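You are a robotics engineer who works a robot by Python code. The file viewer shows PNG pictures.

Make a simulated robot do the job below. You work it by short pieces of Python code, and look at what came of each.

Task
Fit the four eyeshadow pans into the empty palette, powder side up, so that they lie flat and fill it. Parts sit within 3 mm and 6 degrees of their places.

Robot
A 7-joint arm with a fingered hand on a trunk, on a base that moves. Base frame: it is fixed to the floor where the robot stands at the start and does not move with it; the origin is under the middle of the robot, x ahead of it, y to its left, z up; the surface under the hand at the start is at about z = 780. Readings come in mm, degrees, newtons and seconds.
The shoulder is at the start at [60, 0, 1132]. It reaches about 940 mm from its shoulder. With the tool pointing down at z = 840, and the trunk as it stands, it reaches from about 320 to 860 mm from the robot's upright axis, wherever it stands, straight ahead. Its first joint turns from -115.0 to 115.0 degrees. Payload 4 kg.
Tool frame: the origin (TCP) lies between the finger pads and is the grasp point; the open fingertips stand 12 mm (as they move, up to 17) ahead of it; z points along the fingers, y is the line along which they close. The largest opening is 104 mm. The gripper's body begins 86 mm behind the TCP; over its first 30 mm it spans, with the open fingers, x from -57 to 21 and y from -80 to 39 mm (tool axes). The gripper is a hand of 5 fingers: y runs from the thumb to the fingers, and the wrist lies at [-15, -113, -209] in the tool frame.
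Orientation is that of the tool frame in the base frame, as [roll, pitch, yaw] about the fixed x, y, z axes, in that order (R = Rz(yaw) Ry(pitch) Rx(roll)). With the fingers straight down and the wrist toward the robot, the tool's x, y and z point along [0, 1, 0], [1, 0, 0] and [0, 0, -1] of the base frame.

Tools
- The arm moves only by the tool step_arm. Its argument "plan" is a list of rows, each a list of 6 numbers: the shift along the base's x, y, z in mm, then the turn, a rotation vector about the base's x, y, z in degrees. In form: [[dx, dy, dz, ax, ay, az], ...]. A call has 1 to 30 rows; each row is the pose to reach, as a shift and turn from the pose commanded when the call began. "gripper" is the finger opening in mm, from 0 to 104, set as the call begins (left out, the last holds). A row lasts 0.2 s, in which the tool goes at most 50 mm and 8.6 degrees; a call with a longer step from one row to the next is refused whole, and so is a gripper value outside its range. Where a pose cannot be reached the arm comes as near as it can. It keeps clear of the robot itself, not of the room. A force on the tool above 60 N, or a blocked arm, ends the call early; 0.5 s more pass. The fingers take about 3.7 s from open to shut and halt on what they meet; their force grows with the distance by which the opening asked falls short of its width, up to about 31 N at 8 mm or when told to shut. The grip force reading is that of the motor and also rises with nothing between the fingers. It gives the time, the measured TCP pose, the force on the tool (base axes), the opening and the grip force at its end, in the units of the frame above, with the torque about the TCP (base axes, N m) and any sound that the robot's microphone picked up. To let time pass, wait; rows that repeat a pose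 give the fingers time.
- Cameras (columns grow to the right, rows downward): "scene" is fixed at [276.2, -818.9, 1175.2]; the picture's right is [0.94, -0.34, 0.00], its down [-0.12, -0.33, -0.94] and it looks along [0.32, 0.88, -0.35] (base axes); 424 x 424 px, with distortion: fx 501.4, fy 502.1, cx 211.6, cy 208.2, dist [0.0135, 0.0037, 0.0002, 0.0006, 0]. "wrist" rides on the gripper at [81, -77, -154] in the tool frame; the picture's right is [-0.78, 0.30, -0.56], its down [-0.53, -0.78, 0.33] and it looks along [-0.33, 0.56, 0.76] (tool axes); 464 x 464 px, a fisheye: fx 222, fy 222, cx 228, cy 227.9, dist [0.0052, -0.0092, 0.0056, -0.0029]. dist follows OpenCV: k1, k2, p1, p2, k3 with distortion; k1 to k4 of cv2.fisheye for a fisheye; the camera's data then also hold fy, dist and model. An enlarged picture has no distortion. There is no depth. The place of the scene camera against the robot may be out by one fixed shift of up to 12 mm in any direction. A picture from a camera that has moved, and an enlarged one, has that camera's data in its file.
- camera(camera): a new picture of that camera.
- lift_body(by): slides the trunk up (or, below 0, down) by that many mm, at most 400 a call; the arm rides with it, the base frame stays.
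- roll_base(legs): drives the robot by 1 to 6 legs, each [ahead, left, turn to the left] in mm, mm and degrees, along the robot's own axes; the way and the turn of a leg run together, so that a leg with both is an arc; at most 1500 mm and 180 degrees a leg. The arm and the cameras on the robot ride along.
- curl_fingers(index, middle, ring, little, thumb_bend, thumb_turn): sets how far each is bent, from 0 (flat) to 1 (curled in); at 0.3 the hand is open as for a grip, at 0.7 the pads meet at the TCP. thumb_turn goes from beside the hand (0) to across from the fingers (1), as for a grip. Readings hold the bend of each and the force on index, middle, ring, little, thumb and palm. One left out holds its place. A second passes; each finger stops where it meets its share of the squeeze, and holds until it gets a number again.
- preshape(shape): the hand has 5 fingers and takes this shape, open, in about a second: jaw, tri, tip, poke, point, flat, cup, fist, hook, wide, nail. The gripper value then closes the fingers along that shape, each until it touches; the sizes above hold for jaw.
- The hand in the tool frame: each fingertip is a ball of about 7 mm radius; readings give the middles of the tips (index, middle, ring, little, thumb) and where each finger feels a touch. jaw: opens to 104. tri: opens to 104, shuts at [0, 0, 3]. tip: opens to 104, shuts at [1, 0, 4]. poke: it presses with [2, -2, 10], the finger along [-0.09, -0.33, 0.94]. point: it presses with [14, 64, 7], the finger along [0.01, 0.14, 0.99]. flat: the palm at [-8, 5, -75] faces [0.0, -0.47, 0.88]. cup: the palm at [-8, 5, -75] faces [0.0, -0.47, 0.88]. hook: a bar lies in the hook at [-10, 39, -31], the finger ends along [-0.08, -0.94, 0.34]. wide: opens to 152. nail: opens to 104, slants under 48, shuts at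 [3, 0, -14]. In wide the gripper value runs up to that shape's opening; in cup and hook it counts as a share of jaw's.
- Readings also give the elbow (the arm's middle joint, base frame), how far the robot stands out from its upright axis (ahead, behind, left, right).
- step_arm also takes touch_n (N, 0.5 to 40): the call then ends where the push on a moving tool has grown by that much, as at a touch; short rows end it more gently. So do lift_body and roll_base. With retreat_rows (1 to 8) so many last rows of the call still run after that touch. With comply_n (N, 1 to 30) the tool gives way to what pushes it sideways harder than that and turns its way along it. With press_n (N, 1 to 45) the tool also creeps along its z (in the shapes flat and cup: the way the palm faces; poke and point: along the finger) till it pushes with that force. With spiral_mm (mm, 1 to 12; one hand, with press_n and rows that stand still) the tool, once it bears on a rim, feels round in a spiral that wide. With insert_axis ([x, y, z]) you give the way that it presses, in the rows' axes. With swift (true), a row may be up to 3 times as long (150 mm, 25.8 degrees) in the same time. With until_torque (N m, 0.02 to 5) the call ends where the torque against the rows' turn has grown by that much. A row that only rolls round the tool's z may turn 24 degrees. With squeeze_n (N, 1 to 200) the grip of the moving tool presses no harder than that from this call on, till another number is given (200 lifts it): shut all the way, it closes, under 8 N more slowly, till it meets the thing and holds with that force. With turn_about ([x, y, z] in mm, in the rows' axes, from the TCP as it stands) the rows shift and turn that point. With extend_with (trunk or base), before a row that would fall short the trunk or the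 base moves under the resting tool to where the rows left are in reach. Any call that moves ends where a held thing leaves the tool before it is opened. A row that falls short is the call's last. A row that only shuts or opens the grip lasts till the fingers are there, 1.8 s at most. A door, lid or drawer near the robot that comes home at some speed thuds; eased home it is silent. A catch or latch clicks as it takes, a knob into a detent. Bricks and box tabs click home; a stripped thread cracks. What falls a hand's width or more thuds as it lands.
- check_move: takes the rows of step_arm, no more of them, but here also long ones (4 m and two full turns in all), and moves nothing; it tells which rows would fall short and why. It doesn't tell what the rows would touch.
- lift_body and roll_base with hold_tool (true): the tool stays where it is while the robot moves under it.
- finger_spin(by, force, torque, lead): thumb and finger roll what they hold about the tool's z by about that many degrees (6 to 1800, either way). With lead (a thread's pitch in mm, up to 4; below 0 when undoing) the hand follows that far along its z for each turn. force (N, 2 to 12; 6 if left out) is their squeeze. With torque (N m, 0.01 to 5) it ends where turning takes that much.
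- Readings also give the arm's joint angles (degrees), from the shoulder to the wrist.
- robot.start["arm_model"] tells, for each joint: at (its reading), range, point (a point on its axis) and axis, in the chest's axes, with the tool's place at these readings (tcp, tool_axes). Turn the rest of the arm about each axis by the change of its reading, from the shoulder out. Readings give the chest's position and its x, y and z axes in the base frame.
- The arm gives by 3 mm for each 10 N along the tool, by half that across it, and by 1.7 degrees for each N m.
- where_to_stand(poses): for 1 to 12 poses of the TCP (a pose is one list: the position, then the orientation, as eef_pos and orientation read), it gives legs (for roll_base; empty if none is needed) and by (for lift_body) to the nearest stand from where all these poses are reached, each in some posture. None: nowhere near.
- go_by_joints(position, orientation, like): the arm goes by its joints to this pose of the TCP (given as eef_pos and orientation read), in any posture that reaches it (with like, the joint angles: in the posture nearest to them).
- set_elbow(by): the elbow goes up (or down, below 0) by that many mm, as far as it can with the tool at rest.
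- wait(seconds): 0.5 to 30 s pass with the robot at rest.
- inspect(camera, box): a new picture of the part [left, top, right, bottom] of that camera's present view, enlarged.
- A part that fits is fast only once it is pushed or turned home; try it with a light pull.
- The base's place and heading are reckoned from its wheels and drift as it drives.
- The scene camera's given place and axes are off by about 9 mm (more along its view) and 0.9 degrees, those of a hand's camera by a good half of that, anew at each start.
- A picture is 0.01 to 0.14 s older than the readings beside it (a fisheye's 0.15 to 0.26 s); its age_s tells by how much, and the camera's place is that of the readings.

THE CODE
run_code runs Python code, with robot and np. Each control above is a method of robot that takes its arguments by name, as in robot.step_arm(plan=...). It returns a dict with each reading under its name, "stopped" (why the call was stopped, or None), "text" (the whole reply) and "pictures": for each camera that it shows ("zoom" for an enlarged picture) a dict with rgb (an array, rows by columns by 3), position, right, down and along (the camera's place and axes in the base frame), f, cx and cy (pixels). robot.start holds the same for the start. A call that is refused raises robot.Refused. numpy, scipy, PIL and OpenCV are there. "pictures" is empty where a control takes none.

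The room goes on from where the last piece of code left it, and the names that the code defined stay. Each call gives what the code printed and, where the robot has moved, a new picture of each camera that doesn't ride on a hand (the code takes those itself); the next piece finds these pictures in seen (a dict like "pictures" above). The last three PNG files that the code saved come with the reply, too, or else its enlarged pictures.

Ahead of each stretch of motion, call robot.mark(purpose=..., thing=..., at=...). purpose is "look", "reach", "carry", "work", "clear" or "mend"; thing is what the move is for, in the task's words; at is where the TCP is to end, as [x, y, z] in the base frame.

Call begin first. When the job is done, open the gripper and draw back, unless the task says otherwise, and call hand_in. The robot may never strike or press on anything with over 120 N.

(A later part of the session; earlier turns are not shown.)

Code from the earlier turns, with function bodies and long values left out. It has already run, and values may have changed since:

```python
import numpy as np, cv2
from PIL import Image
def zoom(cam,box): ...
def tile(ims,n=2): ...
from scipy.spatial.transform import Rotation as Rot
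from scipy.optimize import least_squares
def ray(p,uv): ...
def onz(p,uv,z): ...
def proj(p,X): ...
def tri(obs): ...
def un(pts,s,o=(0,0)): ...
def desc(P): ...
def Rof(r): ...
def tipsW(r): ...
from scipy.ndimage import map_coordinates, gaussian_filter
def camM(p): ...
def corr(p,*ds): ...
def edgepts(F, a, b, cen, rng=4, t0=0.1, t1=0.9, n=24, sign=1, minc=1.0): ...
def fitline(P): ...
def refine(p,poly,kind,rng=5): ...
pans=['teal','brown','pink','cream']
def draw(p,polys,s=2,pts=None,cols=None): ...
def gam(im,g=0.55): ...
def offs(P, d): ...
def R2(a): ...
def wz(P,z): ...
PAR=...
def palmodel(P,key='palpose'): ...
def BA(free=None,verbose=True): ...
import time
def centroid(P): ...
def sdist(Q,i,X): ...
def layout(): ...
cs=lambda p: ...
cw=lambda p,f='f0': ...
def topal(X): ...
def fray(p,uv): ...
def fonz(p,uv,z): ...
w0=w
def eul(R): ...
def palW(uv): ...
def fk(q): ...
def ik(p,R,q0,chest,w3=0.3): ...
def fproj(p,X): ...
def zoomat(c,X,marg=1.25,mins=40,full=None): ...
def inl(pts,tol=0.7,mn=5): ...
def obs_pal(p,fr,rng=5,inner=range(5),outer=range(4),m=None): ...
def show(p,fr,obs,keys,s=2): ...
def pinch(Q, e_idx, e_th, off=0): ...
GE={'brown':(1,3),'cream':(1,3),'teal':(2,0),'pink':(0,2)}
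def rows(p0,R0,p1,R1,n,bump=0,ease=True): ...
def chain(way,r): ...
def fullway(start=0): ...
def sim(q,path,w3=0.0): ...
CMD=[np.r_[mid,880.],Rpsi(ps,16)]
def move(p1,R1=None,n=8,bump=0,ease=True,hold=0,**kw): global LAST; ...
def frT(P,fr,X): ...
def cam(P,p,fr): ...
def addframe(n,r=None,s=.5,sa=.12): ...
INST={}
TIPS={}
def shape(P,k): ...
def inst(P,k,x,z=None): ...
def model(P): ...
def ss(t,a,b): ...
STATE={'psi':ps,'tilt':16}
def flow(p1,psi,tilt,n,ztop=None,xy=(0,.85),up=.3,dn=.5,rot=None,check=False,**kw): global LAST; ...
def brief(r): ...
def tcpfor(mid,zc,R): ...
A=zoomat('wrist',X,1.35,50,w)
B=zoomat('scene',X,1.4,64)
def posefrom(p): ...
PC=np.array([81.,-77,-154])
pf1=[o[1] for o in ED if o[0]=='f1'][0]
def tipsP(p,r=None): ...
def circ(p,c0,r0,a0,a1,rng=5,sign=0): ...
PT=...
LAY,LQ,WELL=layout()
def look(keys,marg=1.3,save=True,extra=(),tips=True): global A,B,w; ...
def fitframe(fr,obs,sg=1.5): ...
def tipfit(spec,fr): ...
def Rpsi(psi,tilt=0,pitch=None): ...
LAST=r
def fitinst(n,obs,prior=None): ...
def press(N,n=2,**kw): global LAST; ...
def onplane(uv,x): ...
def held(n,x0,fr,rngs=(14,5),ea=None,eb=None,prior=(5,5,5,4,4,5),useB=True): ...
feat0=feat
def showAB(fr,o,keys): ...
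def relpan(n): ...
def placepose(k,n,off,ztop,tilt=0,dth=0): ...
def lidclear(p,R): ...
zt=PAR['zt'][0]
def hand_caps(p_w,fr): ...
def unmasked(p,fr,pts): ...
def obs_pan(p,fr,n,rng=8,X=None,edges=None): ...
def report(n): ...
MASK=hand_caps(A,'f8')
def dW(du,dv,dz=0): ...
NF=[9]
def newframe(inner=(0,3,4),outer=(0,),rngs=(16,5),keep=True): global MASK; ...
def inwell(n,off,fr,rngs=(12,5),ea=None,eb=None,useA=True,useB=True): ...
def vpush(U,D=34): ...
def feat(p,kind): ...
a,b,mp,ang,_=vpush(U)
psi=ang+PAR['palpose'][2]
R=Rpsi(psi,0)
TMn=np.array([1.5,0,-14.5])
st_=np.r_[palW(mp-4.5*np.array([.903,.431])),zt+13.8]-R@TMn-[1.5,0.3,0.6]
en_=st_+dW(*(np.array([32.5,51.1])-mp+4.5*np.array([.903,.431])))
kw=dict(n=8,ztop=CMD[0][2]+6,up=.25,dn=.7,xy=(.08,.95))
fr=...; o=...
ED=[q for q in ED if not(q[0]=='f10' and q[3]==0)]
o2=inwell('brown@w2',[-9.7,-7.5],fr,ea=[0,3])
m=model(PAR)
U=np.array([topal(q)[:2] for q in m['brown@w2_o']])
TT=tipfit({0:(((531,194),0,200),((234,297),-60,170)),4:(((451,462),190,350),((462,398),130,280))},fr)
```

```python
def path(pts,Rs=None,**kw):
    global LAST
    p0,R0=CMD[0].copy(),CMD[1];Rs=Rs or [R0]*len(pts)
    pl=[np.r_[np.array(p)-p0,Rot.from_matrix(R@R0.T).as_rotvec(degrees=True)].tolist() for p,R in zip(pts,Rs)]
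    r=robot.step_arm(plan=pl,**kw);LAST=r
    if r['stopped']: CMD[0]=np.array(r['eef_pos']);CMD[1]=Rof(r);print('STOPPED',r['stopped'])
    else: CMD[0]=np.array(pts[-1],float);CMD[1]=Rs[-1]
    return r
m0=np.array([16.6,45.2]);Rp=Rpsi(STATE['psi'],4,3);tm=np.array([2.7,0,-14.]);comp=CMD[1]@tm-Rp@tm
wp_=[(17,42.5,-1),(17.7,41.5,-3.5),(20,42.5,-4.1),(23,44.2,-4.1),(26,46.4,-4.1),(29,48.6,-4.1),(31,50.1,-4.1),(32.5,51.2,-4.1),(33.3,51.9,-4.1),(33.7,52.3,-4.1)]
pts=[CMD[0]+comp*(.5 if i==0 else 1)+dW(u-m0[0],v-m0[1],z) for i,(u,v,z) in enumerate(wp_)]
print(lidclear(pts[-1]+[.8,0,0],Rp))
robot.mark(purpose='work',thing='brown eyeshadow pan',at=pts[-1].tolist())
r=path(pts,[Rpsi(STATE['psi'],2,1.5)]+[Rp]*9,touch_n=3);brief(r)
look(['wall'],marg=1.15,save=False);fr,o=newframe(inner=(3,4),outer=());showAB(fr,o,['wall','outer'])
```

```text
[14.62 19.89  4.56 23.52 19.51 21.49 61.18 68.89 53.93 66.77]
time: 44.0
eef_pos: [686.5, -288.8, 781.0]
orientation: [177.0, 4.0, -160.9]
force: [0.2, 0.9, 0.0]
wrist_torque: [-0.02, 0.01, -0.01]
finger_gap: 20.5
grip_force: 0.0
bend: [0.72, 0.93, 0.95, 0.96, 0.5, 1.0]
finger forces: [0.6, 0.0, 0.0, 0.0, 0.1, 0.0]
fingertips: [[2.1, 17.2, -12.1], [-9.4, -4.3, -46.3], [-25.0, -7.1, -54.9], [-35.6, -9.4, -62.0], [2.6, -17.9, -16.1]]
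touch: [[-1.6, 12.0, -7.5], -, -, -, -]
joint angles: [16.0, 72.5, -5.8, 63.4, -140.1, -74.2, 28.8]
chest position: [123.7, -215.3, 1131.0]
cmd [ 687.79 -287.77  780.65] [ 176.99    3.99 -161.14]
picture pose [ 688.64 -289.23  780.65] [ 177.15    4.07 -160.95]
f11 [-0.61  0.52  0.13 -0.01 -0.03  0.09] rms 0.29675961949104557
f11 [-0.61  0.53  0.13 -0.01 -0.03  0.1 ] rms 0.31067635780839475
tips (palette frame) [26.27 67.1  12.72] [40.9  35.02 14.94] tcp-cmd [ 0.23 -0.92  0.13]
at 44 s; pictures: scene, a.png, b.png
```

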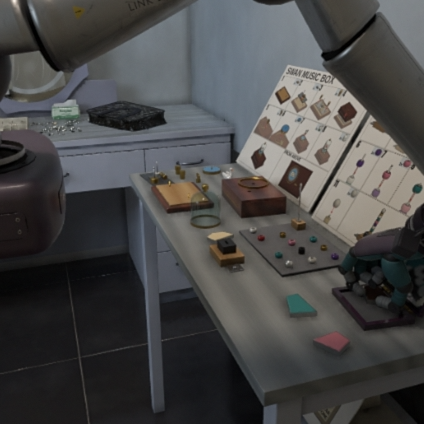

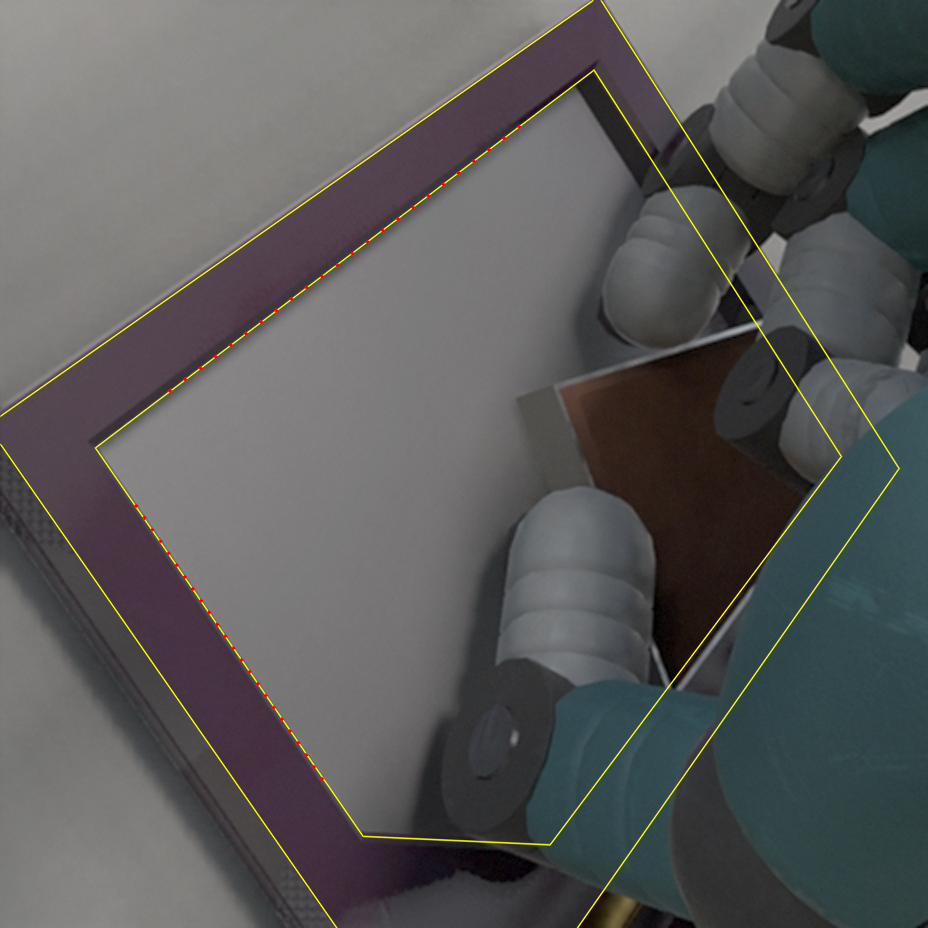

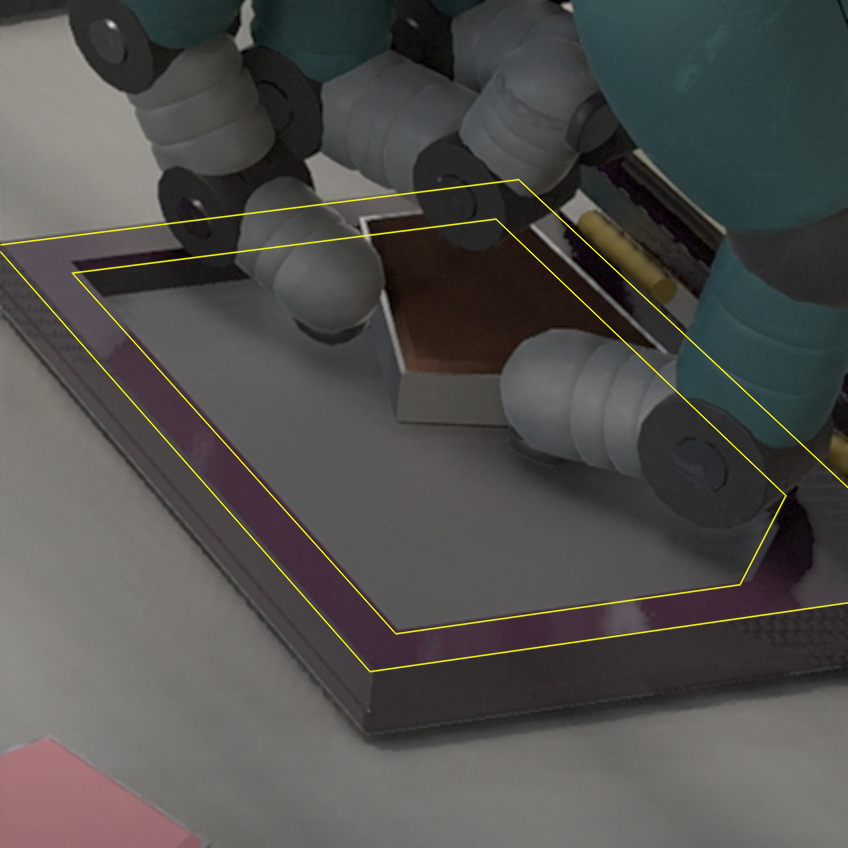

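```python
PALV=[]
PK=('floor','wall','cham','outer','outerb')
model0=model
def model(P):
    m=model0(P)
    for v in PALV:
        for k,X in palmodel(P,'palpose'+v).items(): m[k+v]=X
    return m
def newpal():
    global PT,ED
    v='#%d'%len(PALV);PALV.append(v);PAR['palpose'+v]=PAR['palpose'].copy()
    PT=[(f,p,k+v if k in PK else k,i,uv,s) for f,p,k,i,uv,s in PT];ED=[(f,p,k+v if k in PK else k,i,uv,s) for f,p,k,i,uv,s in ED]
ED=[q for q in ED if q[0]!='f11'];newpal()
pf1full=dict(w0);pf1full.update({k:pf1[k] for k in('position','right','down','along')})
def tri2(rs):
    A_=np.zeros((3,3));b=np.zeros(3)
    for o_,d in rs: M=np.eye(3)-np.outer(d,d);A_+=M;b+=M@o_
    return np.linalg.solve(A_,b)
c0,c1=cw(w0,'f0'),cw(pf1full,'f1')
print('poster top corner',tri2([(c0['position'],fray(c0,un((650,294),2))),(c1['position'],fray(c1,un((508,211),2)))]))
GE['cream']=(2,4);m=model(PAR)
ps,mid,wd,ca,cb=pinch(m['cream_o'][:,:2],*GE['cream']);print(ps,mid,wd,ca,cb,pinch(LQ['cream'],*GE['cream']))
Rq=Rpsi(-105);pq=np.r_[palW(LAY['cream'][:2]),785];print('camera at placing',pq+Rq@PC)
STATE['tilt']=4
kw=dict(n=16,ztop=835,up=.3,dn=.68,xy=(.03,.85),rot=(.15,.85))
print(flow(np.r_[mid,792],ps,0,check=True,**kw))
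```

```text
poster top corner [ 919.15 -393.19 1044.49]
33.269125073751674 [555.6    0.68] 40.289046446321116 [573.31  11.02] [539.63 -11.08] (np.float64(-98.40892755666597), array([43.94, 20.94]), np.float64(40.289046446321), array([39.88,  0.82]), array([45.78, 40.68]))
camera at placing [ 788.96 -269.26  939.  ]
max step 36.02812169311735 8.26678627826488
every row is in reach
fingertips at the last pose, as now bent (base frame): [[568.0, 12.0, 807.0], [557.0, -10.0, 840.0], [563.0, -25.0, 848.0], [568.0, -35.0, 855.0], [539.0, -7.0, 809.0]]
True
at 44 s; pictures: scene
```

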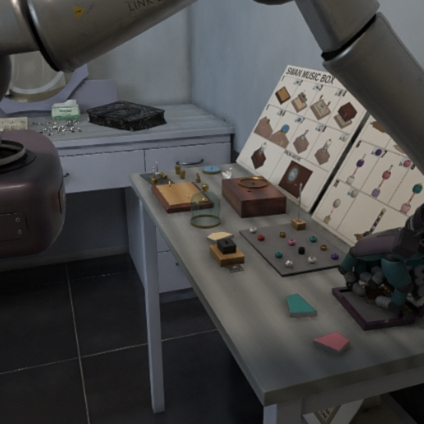

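```python
def flow(p1,psi,tilt,n,ztop=None,xy=(0,.85),up=.3,dn=.5,rot=None,check=False,pre=(0,0,0),pitch=0,hold=0,**kw):
    global LAST
    p0,R0=CMD[0].copy(),CMD[1];p1=np.array(p1,float);ztop=max(p0[2],p1[2]) if ztop is None else ztop
    E=Rot.from_matrix(Rpsi(STATE['psi'],STATE['tilt']).T@R0).as_rotvec();assert np.linalg.norm(E)<.2
    pl=[]
    for t in np.arange(1,n+1)/n:
        s=ss(t,*xy);p=p0+(p1-p0)*s+np.array(pre)*(1-s)
        p[2]=p0[2]+(ztop-p0[2])*ss(t,0,up)+(p1[2]-ztop)*ss(t,dn,1)
        a,b=rot or xy;u=np.clip((t-a)/(b-a),0,1);e=.15
        s=(u*u/(2*e) if u<e else (u-e/2 if u<1-e else 1-e-(1-u)**2/(2*e)))/(1-e)
        R=Rpsi(STATE['psi']+(psi-STATE['psi'])*s,STATE['tilt']+(tilt-STATE['tilt'])*s,pitch*s)@Rot.from_rotvec(E*(1-s)).as_matrix()
        pl.append(np.r_[p-p0,Rot.from_matrix(R@R0.T).as_rotvec(degrees=True)].tolist())
    pl+=[pl[-1]]*hold
    if check:
        d=np.diff(np.vstack([np.zeros(6),pl]),axis=0);a,b=np.linalg.norm(d[:,:3],axis=1).max(),np.linalg.norm(d[:,3:],axis=1).max();print('max step',a,b)
        t=robot.check_move(plan=pl)['text'];print(t);return t.startswith('every row') and a<50 and b<8.6
    r=robot.step_arm(plan=pl,**kw);LAST=r
    if r['stopped']: CMD[0]=np.array(r['eef_pos']);CMD[1]=Rof(r);print('STOPPED',r['stopped'])
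    else: CMD[0]=p1;CMD[1]=Rpsi(psi,tilt,pitch);STATE.update(psi=psi,tilt=tilt)
    return r
kw['pre']=dW(-2.5,-2)
robot.mark(purpose='reach',thing='cream eyeshadow pan',at=[float(mid[0]),float(mid[1]),774.])
if flow(np.r_[mid,792],ps,0,check=True,**kw):
    r=flow(np.r_[mid,792],ps,0,gripper=47,**kw);brief(r)
    look(['cream'],marg=1.6)
    PZ=zoomat('scene',model(PAR)['outer'],1.05);m=model(PAR)
    Image.fromarray(gam(draw(PZ,[proj(cs(PZ),m[k]) for k in('wall','outer')]),.7)).save('c.png')
```

```text
max step 36.07790422740472 7.9747375055034615
every row is in reach
fingertips at the last pose, as now bent (base frame): [[568.0, 12.0, 807.0], [557.0, -10.0, 840.0], [563.0, -25.0, 848.0], [568.0, -35.0, 855.0], [539.0, -7.0, 809.0]]
time: 47.9
eef_pos: [555.7, 1.6, 793.8]
orientation: [-179.9, 0.0, 123.2]
force: [-0.2, 0.0, -0.2]
wrist_torque: [-0.01, 0.03, 0.03]
finger_gap: 47.4
grip_force: 0.1
bend: [0.6, 0.93, 0.95, 0.96, 0.39, 1.0]
finger forces: [0.1, 0.0, 0.1, 0.0, 0.0, 0.0]
fingertips: [[0.7, 30.7, -14.9], [-9.4, -4.3, -46.3], [-25.0, -7.1, -54.9], [-35.6, -9.4, -62.0], [-0.6, -31.6, -14.3]]
joint angles: [-29.0, 51.2, -3.0, 121.1, -11.5, -29.7, 6.6]
chest position: [122.6, -214.3, 1130.9]
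cmd [555.6    0.68 792.  ] [180.     0.   123.27]
picture pose [554.49   0.83 794.97] [-179.74   -0.05  123.15]
at 48 s; pictures: scene, a.png, b.png, c.png
```

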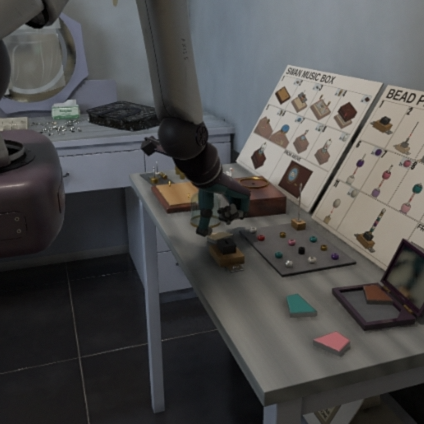

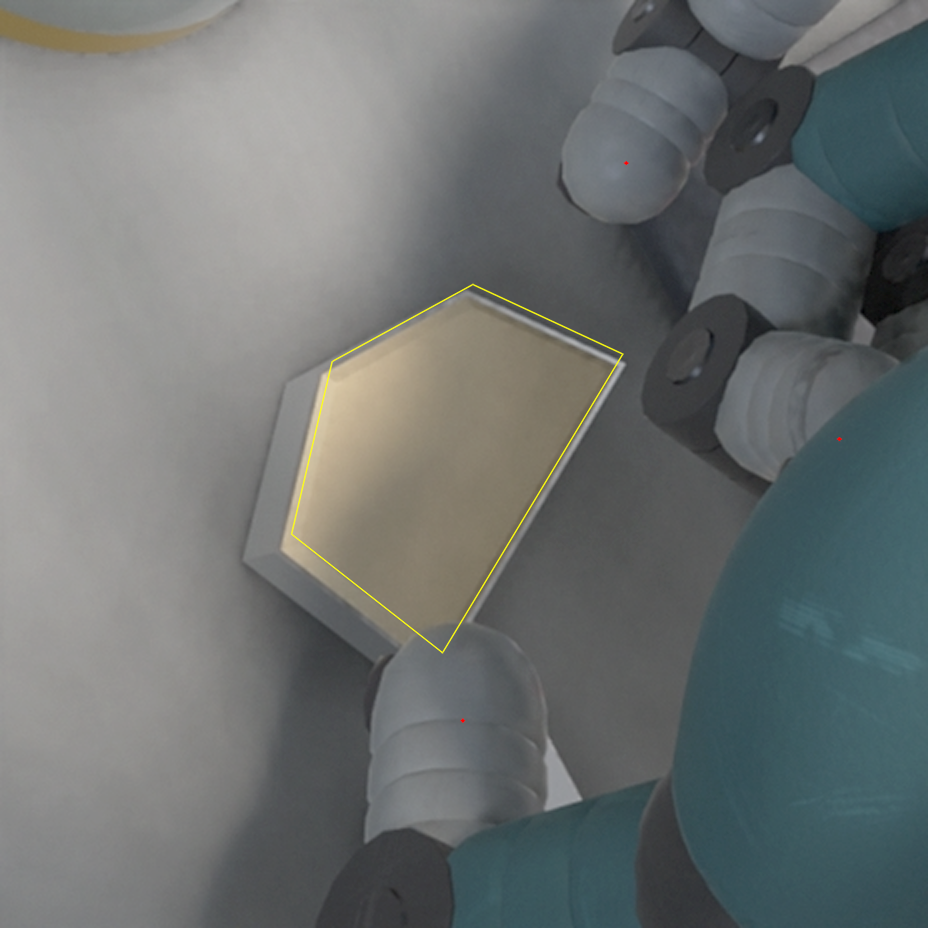

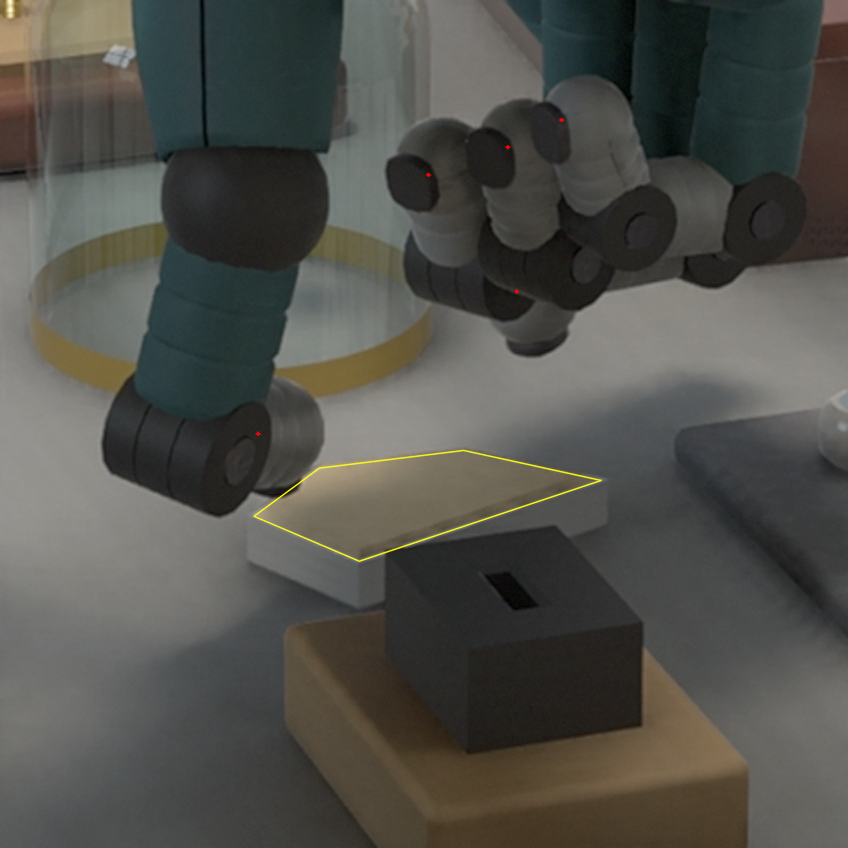

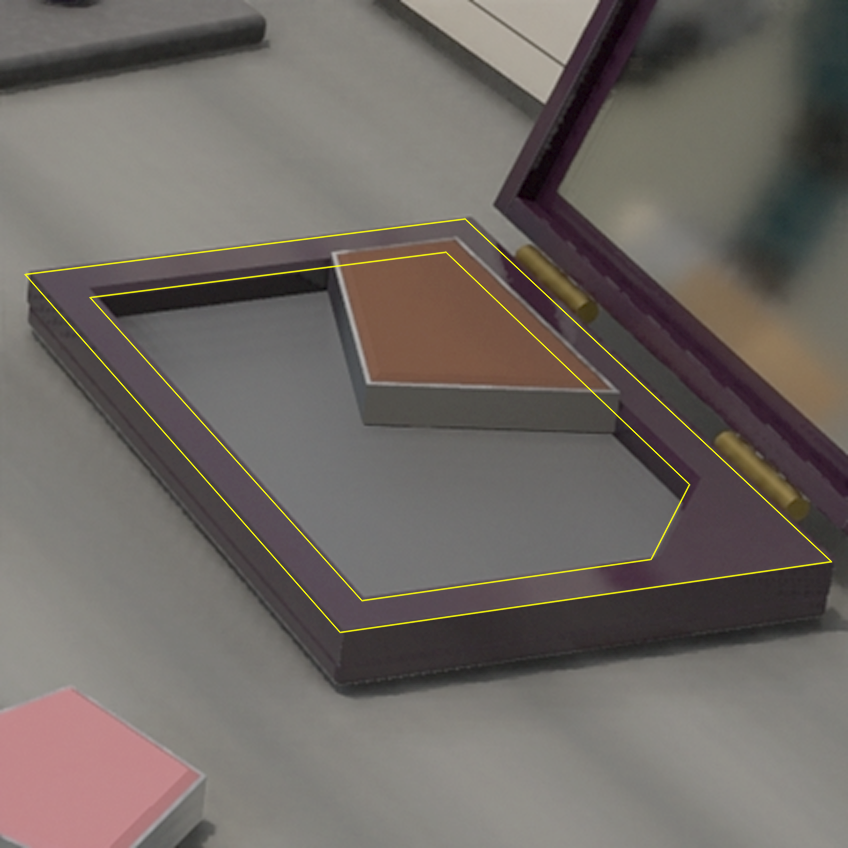

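```python
look(['cream'],marg=1.6,save=False)
fr='f%d'%NF[0];NF[0]+=1;addframe(fr,s=.8,sa=.15);MASK=hand_caps(A,fr)
for rng in(12,5): o=obs_pan(A,fr,'cream',rng);fitframe(fr,o)
ED+=o;frc=fr
PT+=[(fr,A,'cream_b',0,un((243,560),2),1.2),(fr,A,'cream_b',1,un((287,383),2),1.2)]
TIPS[fr]=tipsP(A)
PT+=[(fr,A,'tips'+fr,0,un((624,162),2),3),(fr,A,'tips'+fr,4,un((460,708),2),3),('s',B,'tips'+fr,4,un((270,430),2),2.5)]
def scenepal():
    m=model(PAR);P1=zoomat('scene',wz(palW([[20,60]]),zt+9),1,64);P2=zoomat('scene',wz(palW([[33,25]]),zt+9),1,70)
    return P1,P2
P1,P2=scenepal();MASK=[]
o3=obs_pal(P1,'s',5,[0,4],[0])+obs_pal(P2,'s',5,[2,3,4],[])
INST['brown@p']=('brown','well');PAR['brown@p']=np.r_[palW(LAY['brown'][:2]+[1.5,1.5]),LAY['brown'][2]+PAR['palpose'][2]]
o4=obs_pan(P2,'s','brown@p',6)+obs_pan(P1,'s','brown@p',6,edges=[0,1])
ED+=o3+o4
t=time.time();BA();print(time.time()-t);LAY,LQ,WELL=layout();zt=PAR['zt'][0];m=model(PAR)
report('brown@p')
Image.fromarray(gam(tile([show(p,'s',[q for q in o3+o4 if q[1] is p],['wall','outer','brown@p_o','brown@p_b']) for p in(P1,P2)]),.7)).save('a.png')
ps,mid,wd,ca,cb=pinch(m['cream_o'][:,:2],*GE['cream']);TP=frT(PAR,frc,tipsP(A));print(ps,mid,wd,TP[[0,4]],TP[[0,4]].mean(0))
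```

```text
picture pose [554.49   0.83 794.97] [-179.74   -0.05  123.15]
f12 [ 2.79  0.49 -1.46  0.06  0.01  0.07] rms 0.4828837197174187
f12 [ 2.81  0.48 -1.49  0.06  0.01  0.07] rms 0.4713679556245784
code7:64: RuntimeWarning: invalid value encountered in sqrt
  PAR.update(unp(o.x));sd=np.sqrt(np.diag(np.linalg.pinv(o.jac.T@o.jac)))
rms [0.92, 0.66, 0.29, 0.69]
ds [-13.3   -2.13  -2.16  -0.35  -0.81   0.08] +- [1.41 0.6  1.21 0.03 0.12 0.06]
dw [-2.13 -3.34 -6.85 -0.02 -0.45 -0.55] +- [0.35 0.47 0.43 0.12 0.09 0.11]
zt [780.81] +- [0.44]
hp [7.2] +- [0.07]
palpose [ 645.97 -337.91   -6.65] +- [0.39 0.4  0.18]
paldim [60.79 84.63 16.03  1.01  0.92  7.53  4.61 10.07] +- [0.13 0.15 0.08 0.09 0.07 0.06 0.11 0.11]
rim [0.54] +- [0.04]
f0 [-1.07  1.41 -0.05  0.02 -0.   -0.1 ] +- [0.52 0.6  0.42 0.09 0.08 0.07]
f1 [-0.27 -0.45 -0.62 -0.12 -0.02  0.12] +- [0.5  0.55 0.54 0.11 0.1  0.07]
f2 [-0.26 -0.42  1.51  0.13 -0.13 -0.03] +- [0.33 0.34 0.36 0.08 0.08 0.07]
brown@2 [ 526.91 -271.71    3.71] +- [0.34 0.36 0.13]
f3 [-1.08 -0.74 -0.31 -0.02  0.08 -0.05] +- [0.35 0.32 0.37 0.12 0.12 0.1 ]
f4 [ 0.76 -0.17  1.48 -0.03 -0.   -0.02] +- [0.44 0.33 0.46 0.12 0.12 0.12]
brown@3 [ 526.16 -272.51    4.01] +- [0.34 0.37 0.18]
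f5 [ 0.05  0.64 -0.83 -0.05  0.04  0.07] +- [0.35 0.32 0.43 0.14 0.14 0.1 ]
f6 [-0.  0. -0.  0.  0.  0.] +- [0.8  0.8  0.8  0.15 0.15 0.15]
f7 [-0. -0. -0. -0.  0.  0.] +- [0.5  0.5  0.5  0.12 0.12 0.12]
brown@h [ 548.2  -646.1   848.08  532.4  -420.33  184.7 ] +- [nan  0.  0. nan nan  0.]
f8 [ 0.48  1.08 -0.35  0.02 -0.02 -0.08] +- [0.37 0.41 0.37 0.14 0.15 0.12]
f9 [ 0.26  0.69  0.21 -0.06  0.    0.11] +- [0.37 0.4  0.36 0.14 0.14 0.11]
brown@w [ 687.86 -284.21   42.6 ] +- [0.39 0.44 0.23]
f10 [ 0.29  0.79  0.32  0.01 -0.   -0.09] +- [0.4  0.5  0.8  0.15 0.15 0.12]
brown@w2 [1069.19 -333.73  365.1 ] +- [ 0. nan  0.]
f11 [ 0.  0. -0.  0.  0. -0.] +- [0.8  0.8  0.8  0.15 0.15 0.15]
palpose#0 [ 645.26 -338.39   -6.34] +- [0.38 0.4  0.14]
f12 [ 1.02 -0.27 -0.57  0.04  0.07  0.02] +- [0.73 0.51 0.49 0.15 0.15 0.13]
brown@p [ 699.75 -282.47   42.05] +- [0.41 0.46 0.18]
8.379740953445435
gaps [0.95 0.42] res [ 0.02 -0.04  0.09 -0.09  0.04  0.08 -0.07 -0.04 -0.06  0.09  0.05  0.04 -0.03 -0.06  0.1   0.05 -0.13 -0.04 -0.03 -0.12 -0.    0.01  0.05  0.03 -0.06 -0.
  0.08  0.04]
brown@p bottom centroid offset (u,v) [1.11 0.36] dtheta 0.03 bottom z [4.61 4.61 4.61 4.61]
corner offsets [1.11 0.35 1.09 0.35 1.09 0.36 1.12 0.36]
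33.21682976382502 [554.39  -0.49] 40.28748874296392 [[580.92  17.96 809.15]
 [529.48 -17.22 808.87]] [555.2    0.37 809.01]
at 48 s; pictures: a.png
```

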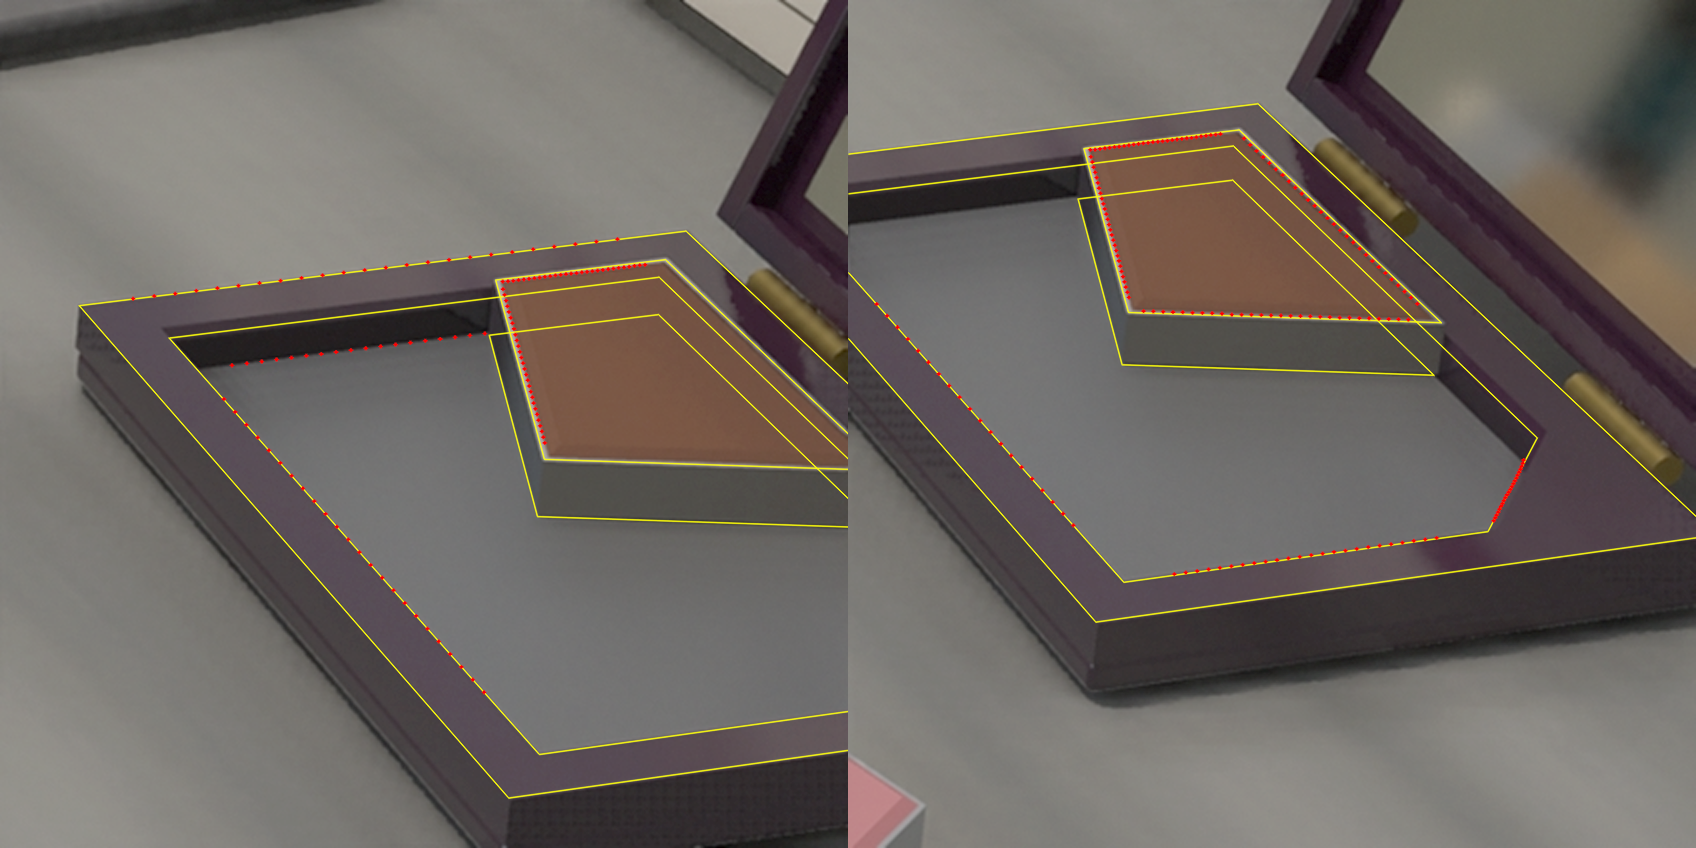

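```python
for n in('brown@h','brown@w2'): INST.pop(n);PAR.pop(n)
d=mid-TP[[0,4]].mean(0)[:2]
r=move(np.r_[CMD[0][:2]+d,773.3],n=5,touch_n=3);brief(r)
ok=r['eef_pos'][2]<777
if ok and min(r['finger forces'][0],r['finger forces'][4])<0.5:
    r=press(3,n=3);brief(r)
if ok and r['finger forces'][0]+r['finger forces'][4]>0.8:
    r=press(3,n=2,gripper=0,squeeze_n=5);brief(r)
look(['cream'],marg=1.4)
```

```text
time: 49.7
eef_pos: [554.6, -0.3, 774.4]
orientation: [-179.9, 0.0, 123.2]
force: [0.6, 0.3, -0.3]
wrist_torque: [-0.05, -0.02, -0.01]
finger_gap: 47.4
grip_force: 0.0
bend: [0.6, 0.93, 0.95, 0.96, 0.39, 1.0]
finger forces: [0.0, 0.0, 0.0, 0.0, 0.0, 0.1]
fingertips: [[0.7, 30.7, -14.9], [-9.4, -4.3, -46.3], [-25.0, -7.1, -54.9], [-35.6, -9.4, -62.0], [-0.6, -31.6, -14.3]]
joint angles: [-29.1, 54.8, -3.2, 119.9, -10.9, -32.0, 6.2]
chest position: [122.7, -214.2, 1130.9]
cmd [554.8   -0.18 773.3 ] [180.     0.   123.27]
time: 50.5
eef_pos: [555.1, -0.6, 773.9]
orientation: [-179.9, 0.0, 123.2]
force: [-1.3, -0.8, 3.4]
mean force: [-0.44, 0.07, 2.06]
wrist_torque: [-0.02, 0.06, 0.02]
finger_gap: 47.3
grip_force: 0.1
bend: [0.6, 0.93, 0.95, 0.96, 0.39, 1.0]
finger forces: [0.9, 0.0, 0.0, 0.0, 3.5, 0.1]
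fingertips: [[0.7, 30.7, -14.9], [-9.4, -4.3, -46.3], [-25.0, -7.1, -54.9], [-35.6, -9.4, -62.0], [0.3, -31.8, -14.1]]
touch: [[4.5, 28.7, -5.9], -, -, -, [-3.0, -25.7, -5.2]]
joint angles: [-29.0, 54.9, -3.2, 119.7, -11.0, -31.9, 6.2]
chest position: [122.4, -214.4, 1131.0]
cmd [554.8   -0.18 773.3 ] [180.     0.   123.27]
time: 52.5
eef_pos: [555.4, -0.1, 772.1]
orientation: [-180.0, -0.1, 123.2]
force: [-0.4, 0.7, 3.0]
mean force: [-0.9, -0.18, 3.19]
wrist_torque: [0.01, -0.05, 0.02]
finger_gap: 36.1
grip_force: 5.1
bend: [0.68, 0.99, 1.0, 1.0, 0.46, 1.0]
finger forces: [7.3, 0.0, 0.0, 0.0, 5.8, 0.0]
fingertips: [[1.8, 25.1, -14.0], [-8.8, -3.1, -55.9], [-24.3, -4.7, -62.7], [-36.0, -6.2, -69.7], [2.0, -26.7, -14.8]]
touch: [[1.0, 19.8, -10.3], -, -, -, [0.0, -21.6, -12.4]]
joint angles: [-29.0, 55.1, -3.2, 119.7, -11.0, -32.3, 6.2]
chest position: [122.4, -214.3, 1130.9]
cmd [554.8   -0.18 773.3 ] [180.     0.   123.27]
picture pose [554.85  -0.9  772.88] [-179.9     0.01  123.13]
at 53 s; pictures: scene, a.png, b.png
```

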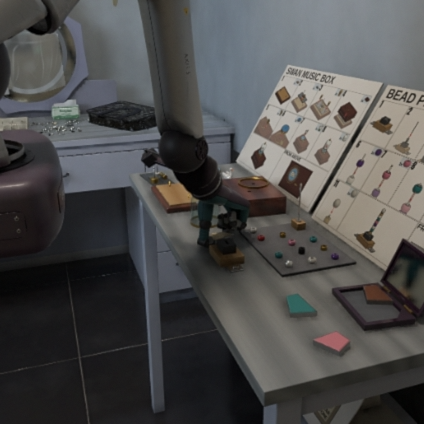

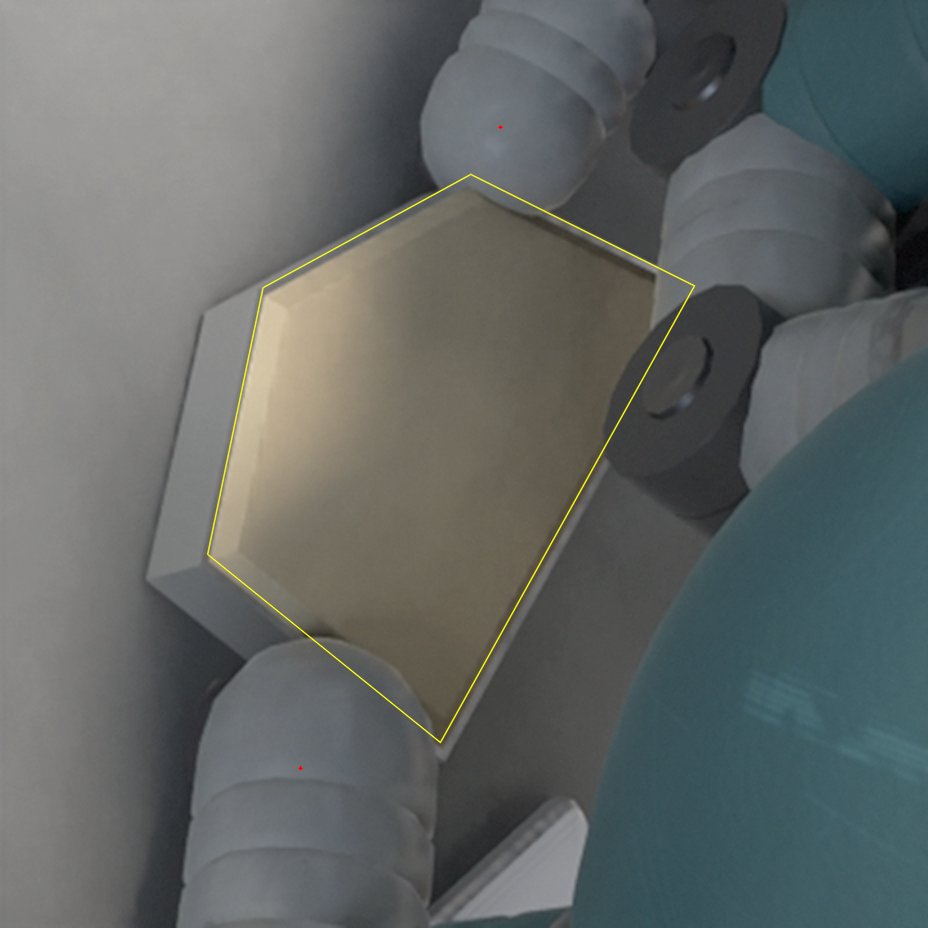

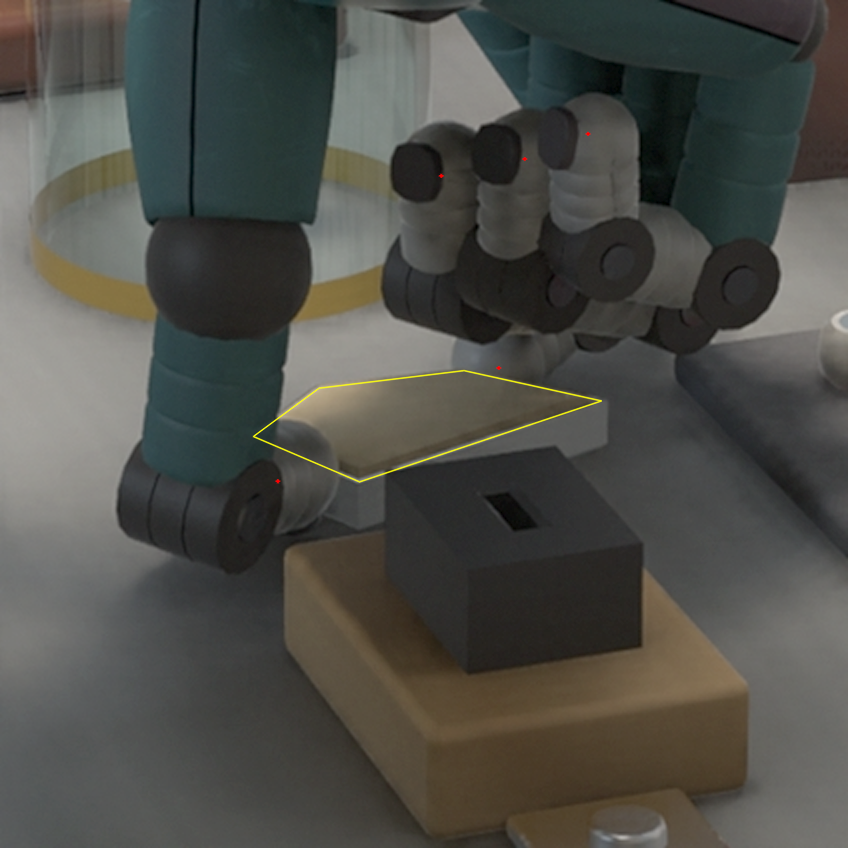

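```python
CMD[0][2]=770.5
tgt=palW(LAY['cream'][:2])
robot.mark(purpose='carry',thing='cream eyeshadow pan',at=[float(tgt[0]),float(tgt[1]),785.])
r=move(CMD[0]+[0,0,24],n=3,ease=False);brief(r)
INST['cream@h']=('cream','free');PAR['cream@h']=np.r_[centroid(m['cream_o']),zt+29,0,0,0]
look(['cream@h'],marg=1.4,save=False)
fr='f%d'%NF[0];NF[0]+=1;addframe(fr);MASK=hand_caps(A,fr)
o=held('cream@h',PAR['cream@h'],fr,(16,5),eb=[3,4]);showAB(fr,o,['cream@h_o','cream@h_b'])
```

```text
time: 53.6
eef_pos: [554.3, -1.3, 795.5]
orientation: [-179.9, 0.0, 123.2]
force: [-0.3, -0.1, -0.1]
wrist_torque: [0.02, -0.03, 0.01]
finger_gap: 35.5
grip_force: 2.8
bend: [0.67, 0.97, 0.99, 1.0, 0.46, 1.0]
finger forces: [2.4, 0.0, 0.0, 0.0, 2.2, 0.0]
fingertips: [[1.8, 25.1, -14.0], [-8.7, -2.5, -53.6], [-25.1, -6.2, -61.4], [-36.2, -6.7, -66.8], [2.0, -26.7, -14.8]]
touch: [[1.2, 20.2, -13.9], -, -, -, [1.4, -19.6, -13.1]]
joint angles: [-28.6, 50.9, -2.9, 121.5, -11.6, -29.8, 6.4]
chest position: [122.6, -214.3, 1130.9]
cmd [554.8   -0.18 794.5 ] [180.     0.   123.27]
picture pose [554.    -1.76 794.19] [-179.83    0.01  123.16]
cream@h [554.73  -1.93 809.09  -0.84  -0.04  -0.63] rms 0.35 [('f13', 0, 27), ('f13', 1, 20), ('f13', 2, 14), ('f13', 3, 17), ('f13', 4, 9), ('s', 3, 28)]
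cream@h [554.74  -1.93 809.07  -0.9   -0.02  -0.58] rms 0.35 [('f13', 0, 28), ('f13', 1, 23), ('f13', 2, 14), ('f13', 3, 19), ('f13', 4, 9), ('s', 3, 28)]
at 54 s; pictures: scene, a.png, b.png
```

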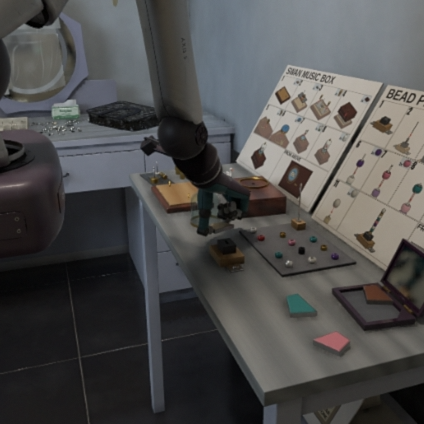

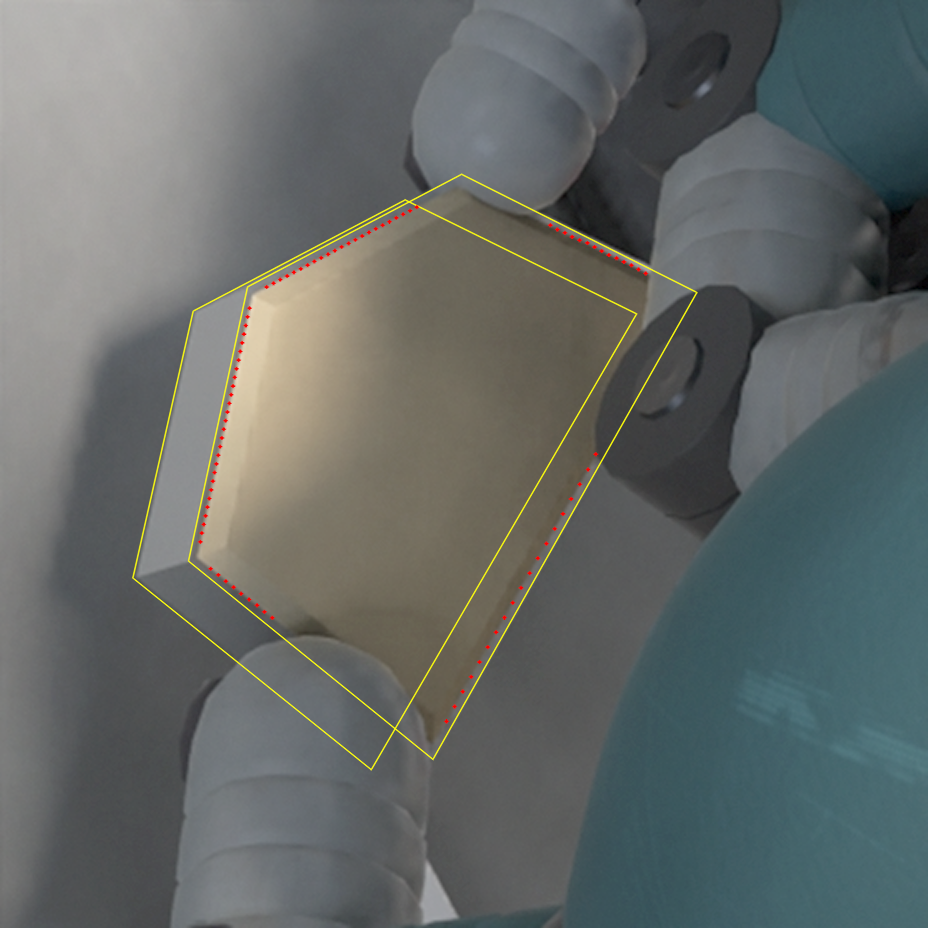

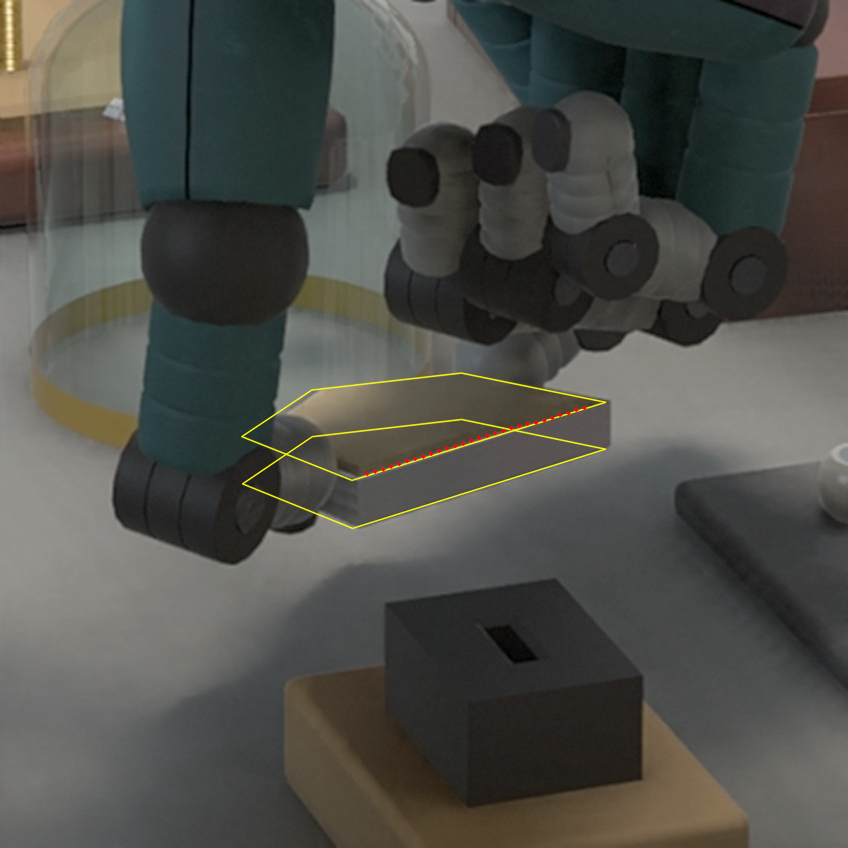

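```python
def placepose(k,n,off,ztop,tilt=0,dth=0,pitch=0):
    rel,dpsi=relpan(n);psi=LAY[k][2]+PAR['palpose'][2]+dpsi+dth
    return np.r_[palW(LAY[k][:2]+off),ztop]-Rpsi(psi,tilt,pitch)@rel,psi
pf,psi=placepose('cream','cream@h',np.array([.6,-.3]),zt+11.8+7.2,0,pitch=-2);print(pf,psi)
kw=dict(n=22,ztop=825,up=.17,dn=.72,xy=(.04,.92),rot=(0,.88),pitch=-2,hold=1)
for t in(.6,.7,.8,.9,1):
    u=min(t/.88,1);s=min((u-.075)/.85,1);p=CMD[0]+(pf-CMD[0])*ss(t,.04,.92);p[2]=825+(pf[2]+5-825)*ss(t,.72,1)
    print(t,lidclear(p,Rpsi(STATE['psi']+(psi-STATE['psi'])*s)).min())
if flow(pf+[0,0,4],psi,0,check=True,**kw):
    r=flow(pf+[0,0,4],psi,0,**kw);brief(r)
    rv=Rot.from_matrix(Rpsi(psi,0,-2)@Rpsi(psi,0).T).as_rotvec(degrees=True)
    PAR['cream@h']=np.r_[palW(LAY['cream'][:2]+[.6,-.3]),zt+23.5,rv[:2],LAY['cream'][2]+PAR['palpose'][2]]
    look(['wall'],marg=1.15,extra=['cream@h','outer','brown@p'])
```

```text
[ 692.38 -324.13  785.21] -104.50835745697279
0.6 61.25000115987588
0.7 52.48642932485041
0.8 49.168542459671244
0.9 36.687061932627415
1 32.47653904607748
max step 27.243498027470906 8.373820870423767
every row is in reach
fingertips at the last pose, as now bent (base frame): [[688.0, -349.0, 803.0], [684.0, -321.0, 844.0], [669.0, -314.0, 851.0], [659.0, -311.0, 857.0], [701.0, -300.0, 806.0]]
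time: 58.3
eef_pos: [694.0, -325.3, 792.5]
orientation: [-177.8, 0.0, -14.5]
force: [0.1, -0.9, 0.5]
wrist_torque: [-0.02, 0.02, -0.05]
finger_gap: 35.5
grip_force: 3.0
bend: [0.67, 0.97, 0.99, 1.0, 0.46, 1.0]
finger forces: [2.3, 0.0, 0.0, 0.0, 2.3, 0.1]
fingertips: [[1.8, 25.1, -14.0], [-8.7, -2.5, -53.6], [-25.1, -6.2, -61.4], [-36.2, -6.7, -66.8], [2.0, -26.7, -14.8]]
touch: [[0.7, 20.0, -13.3], -, -, -, [1.0, -20.3, -14.4]]
joint angles: [-38.1, 91.3, -70.3, 79.9, 51.3, 58.5, 79.1]
chest position: [123.9, -214.5, 1130.3]
cmd [ 692.38 -324.13  789.21] [-178.      0.    -14.51]
picture pose [ 693.12 -325.18  790.29] [-177.86    0.11  -14.44]
at 58 s; pictures: scene, a.png, b.png
```

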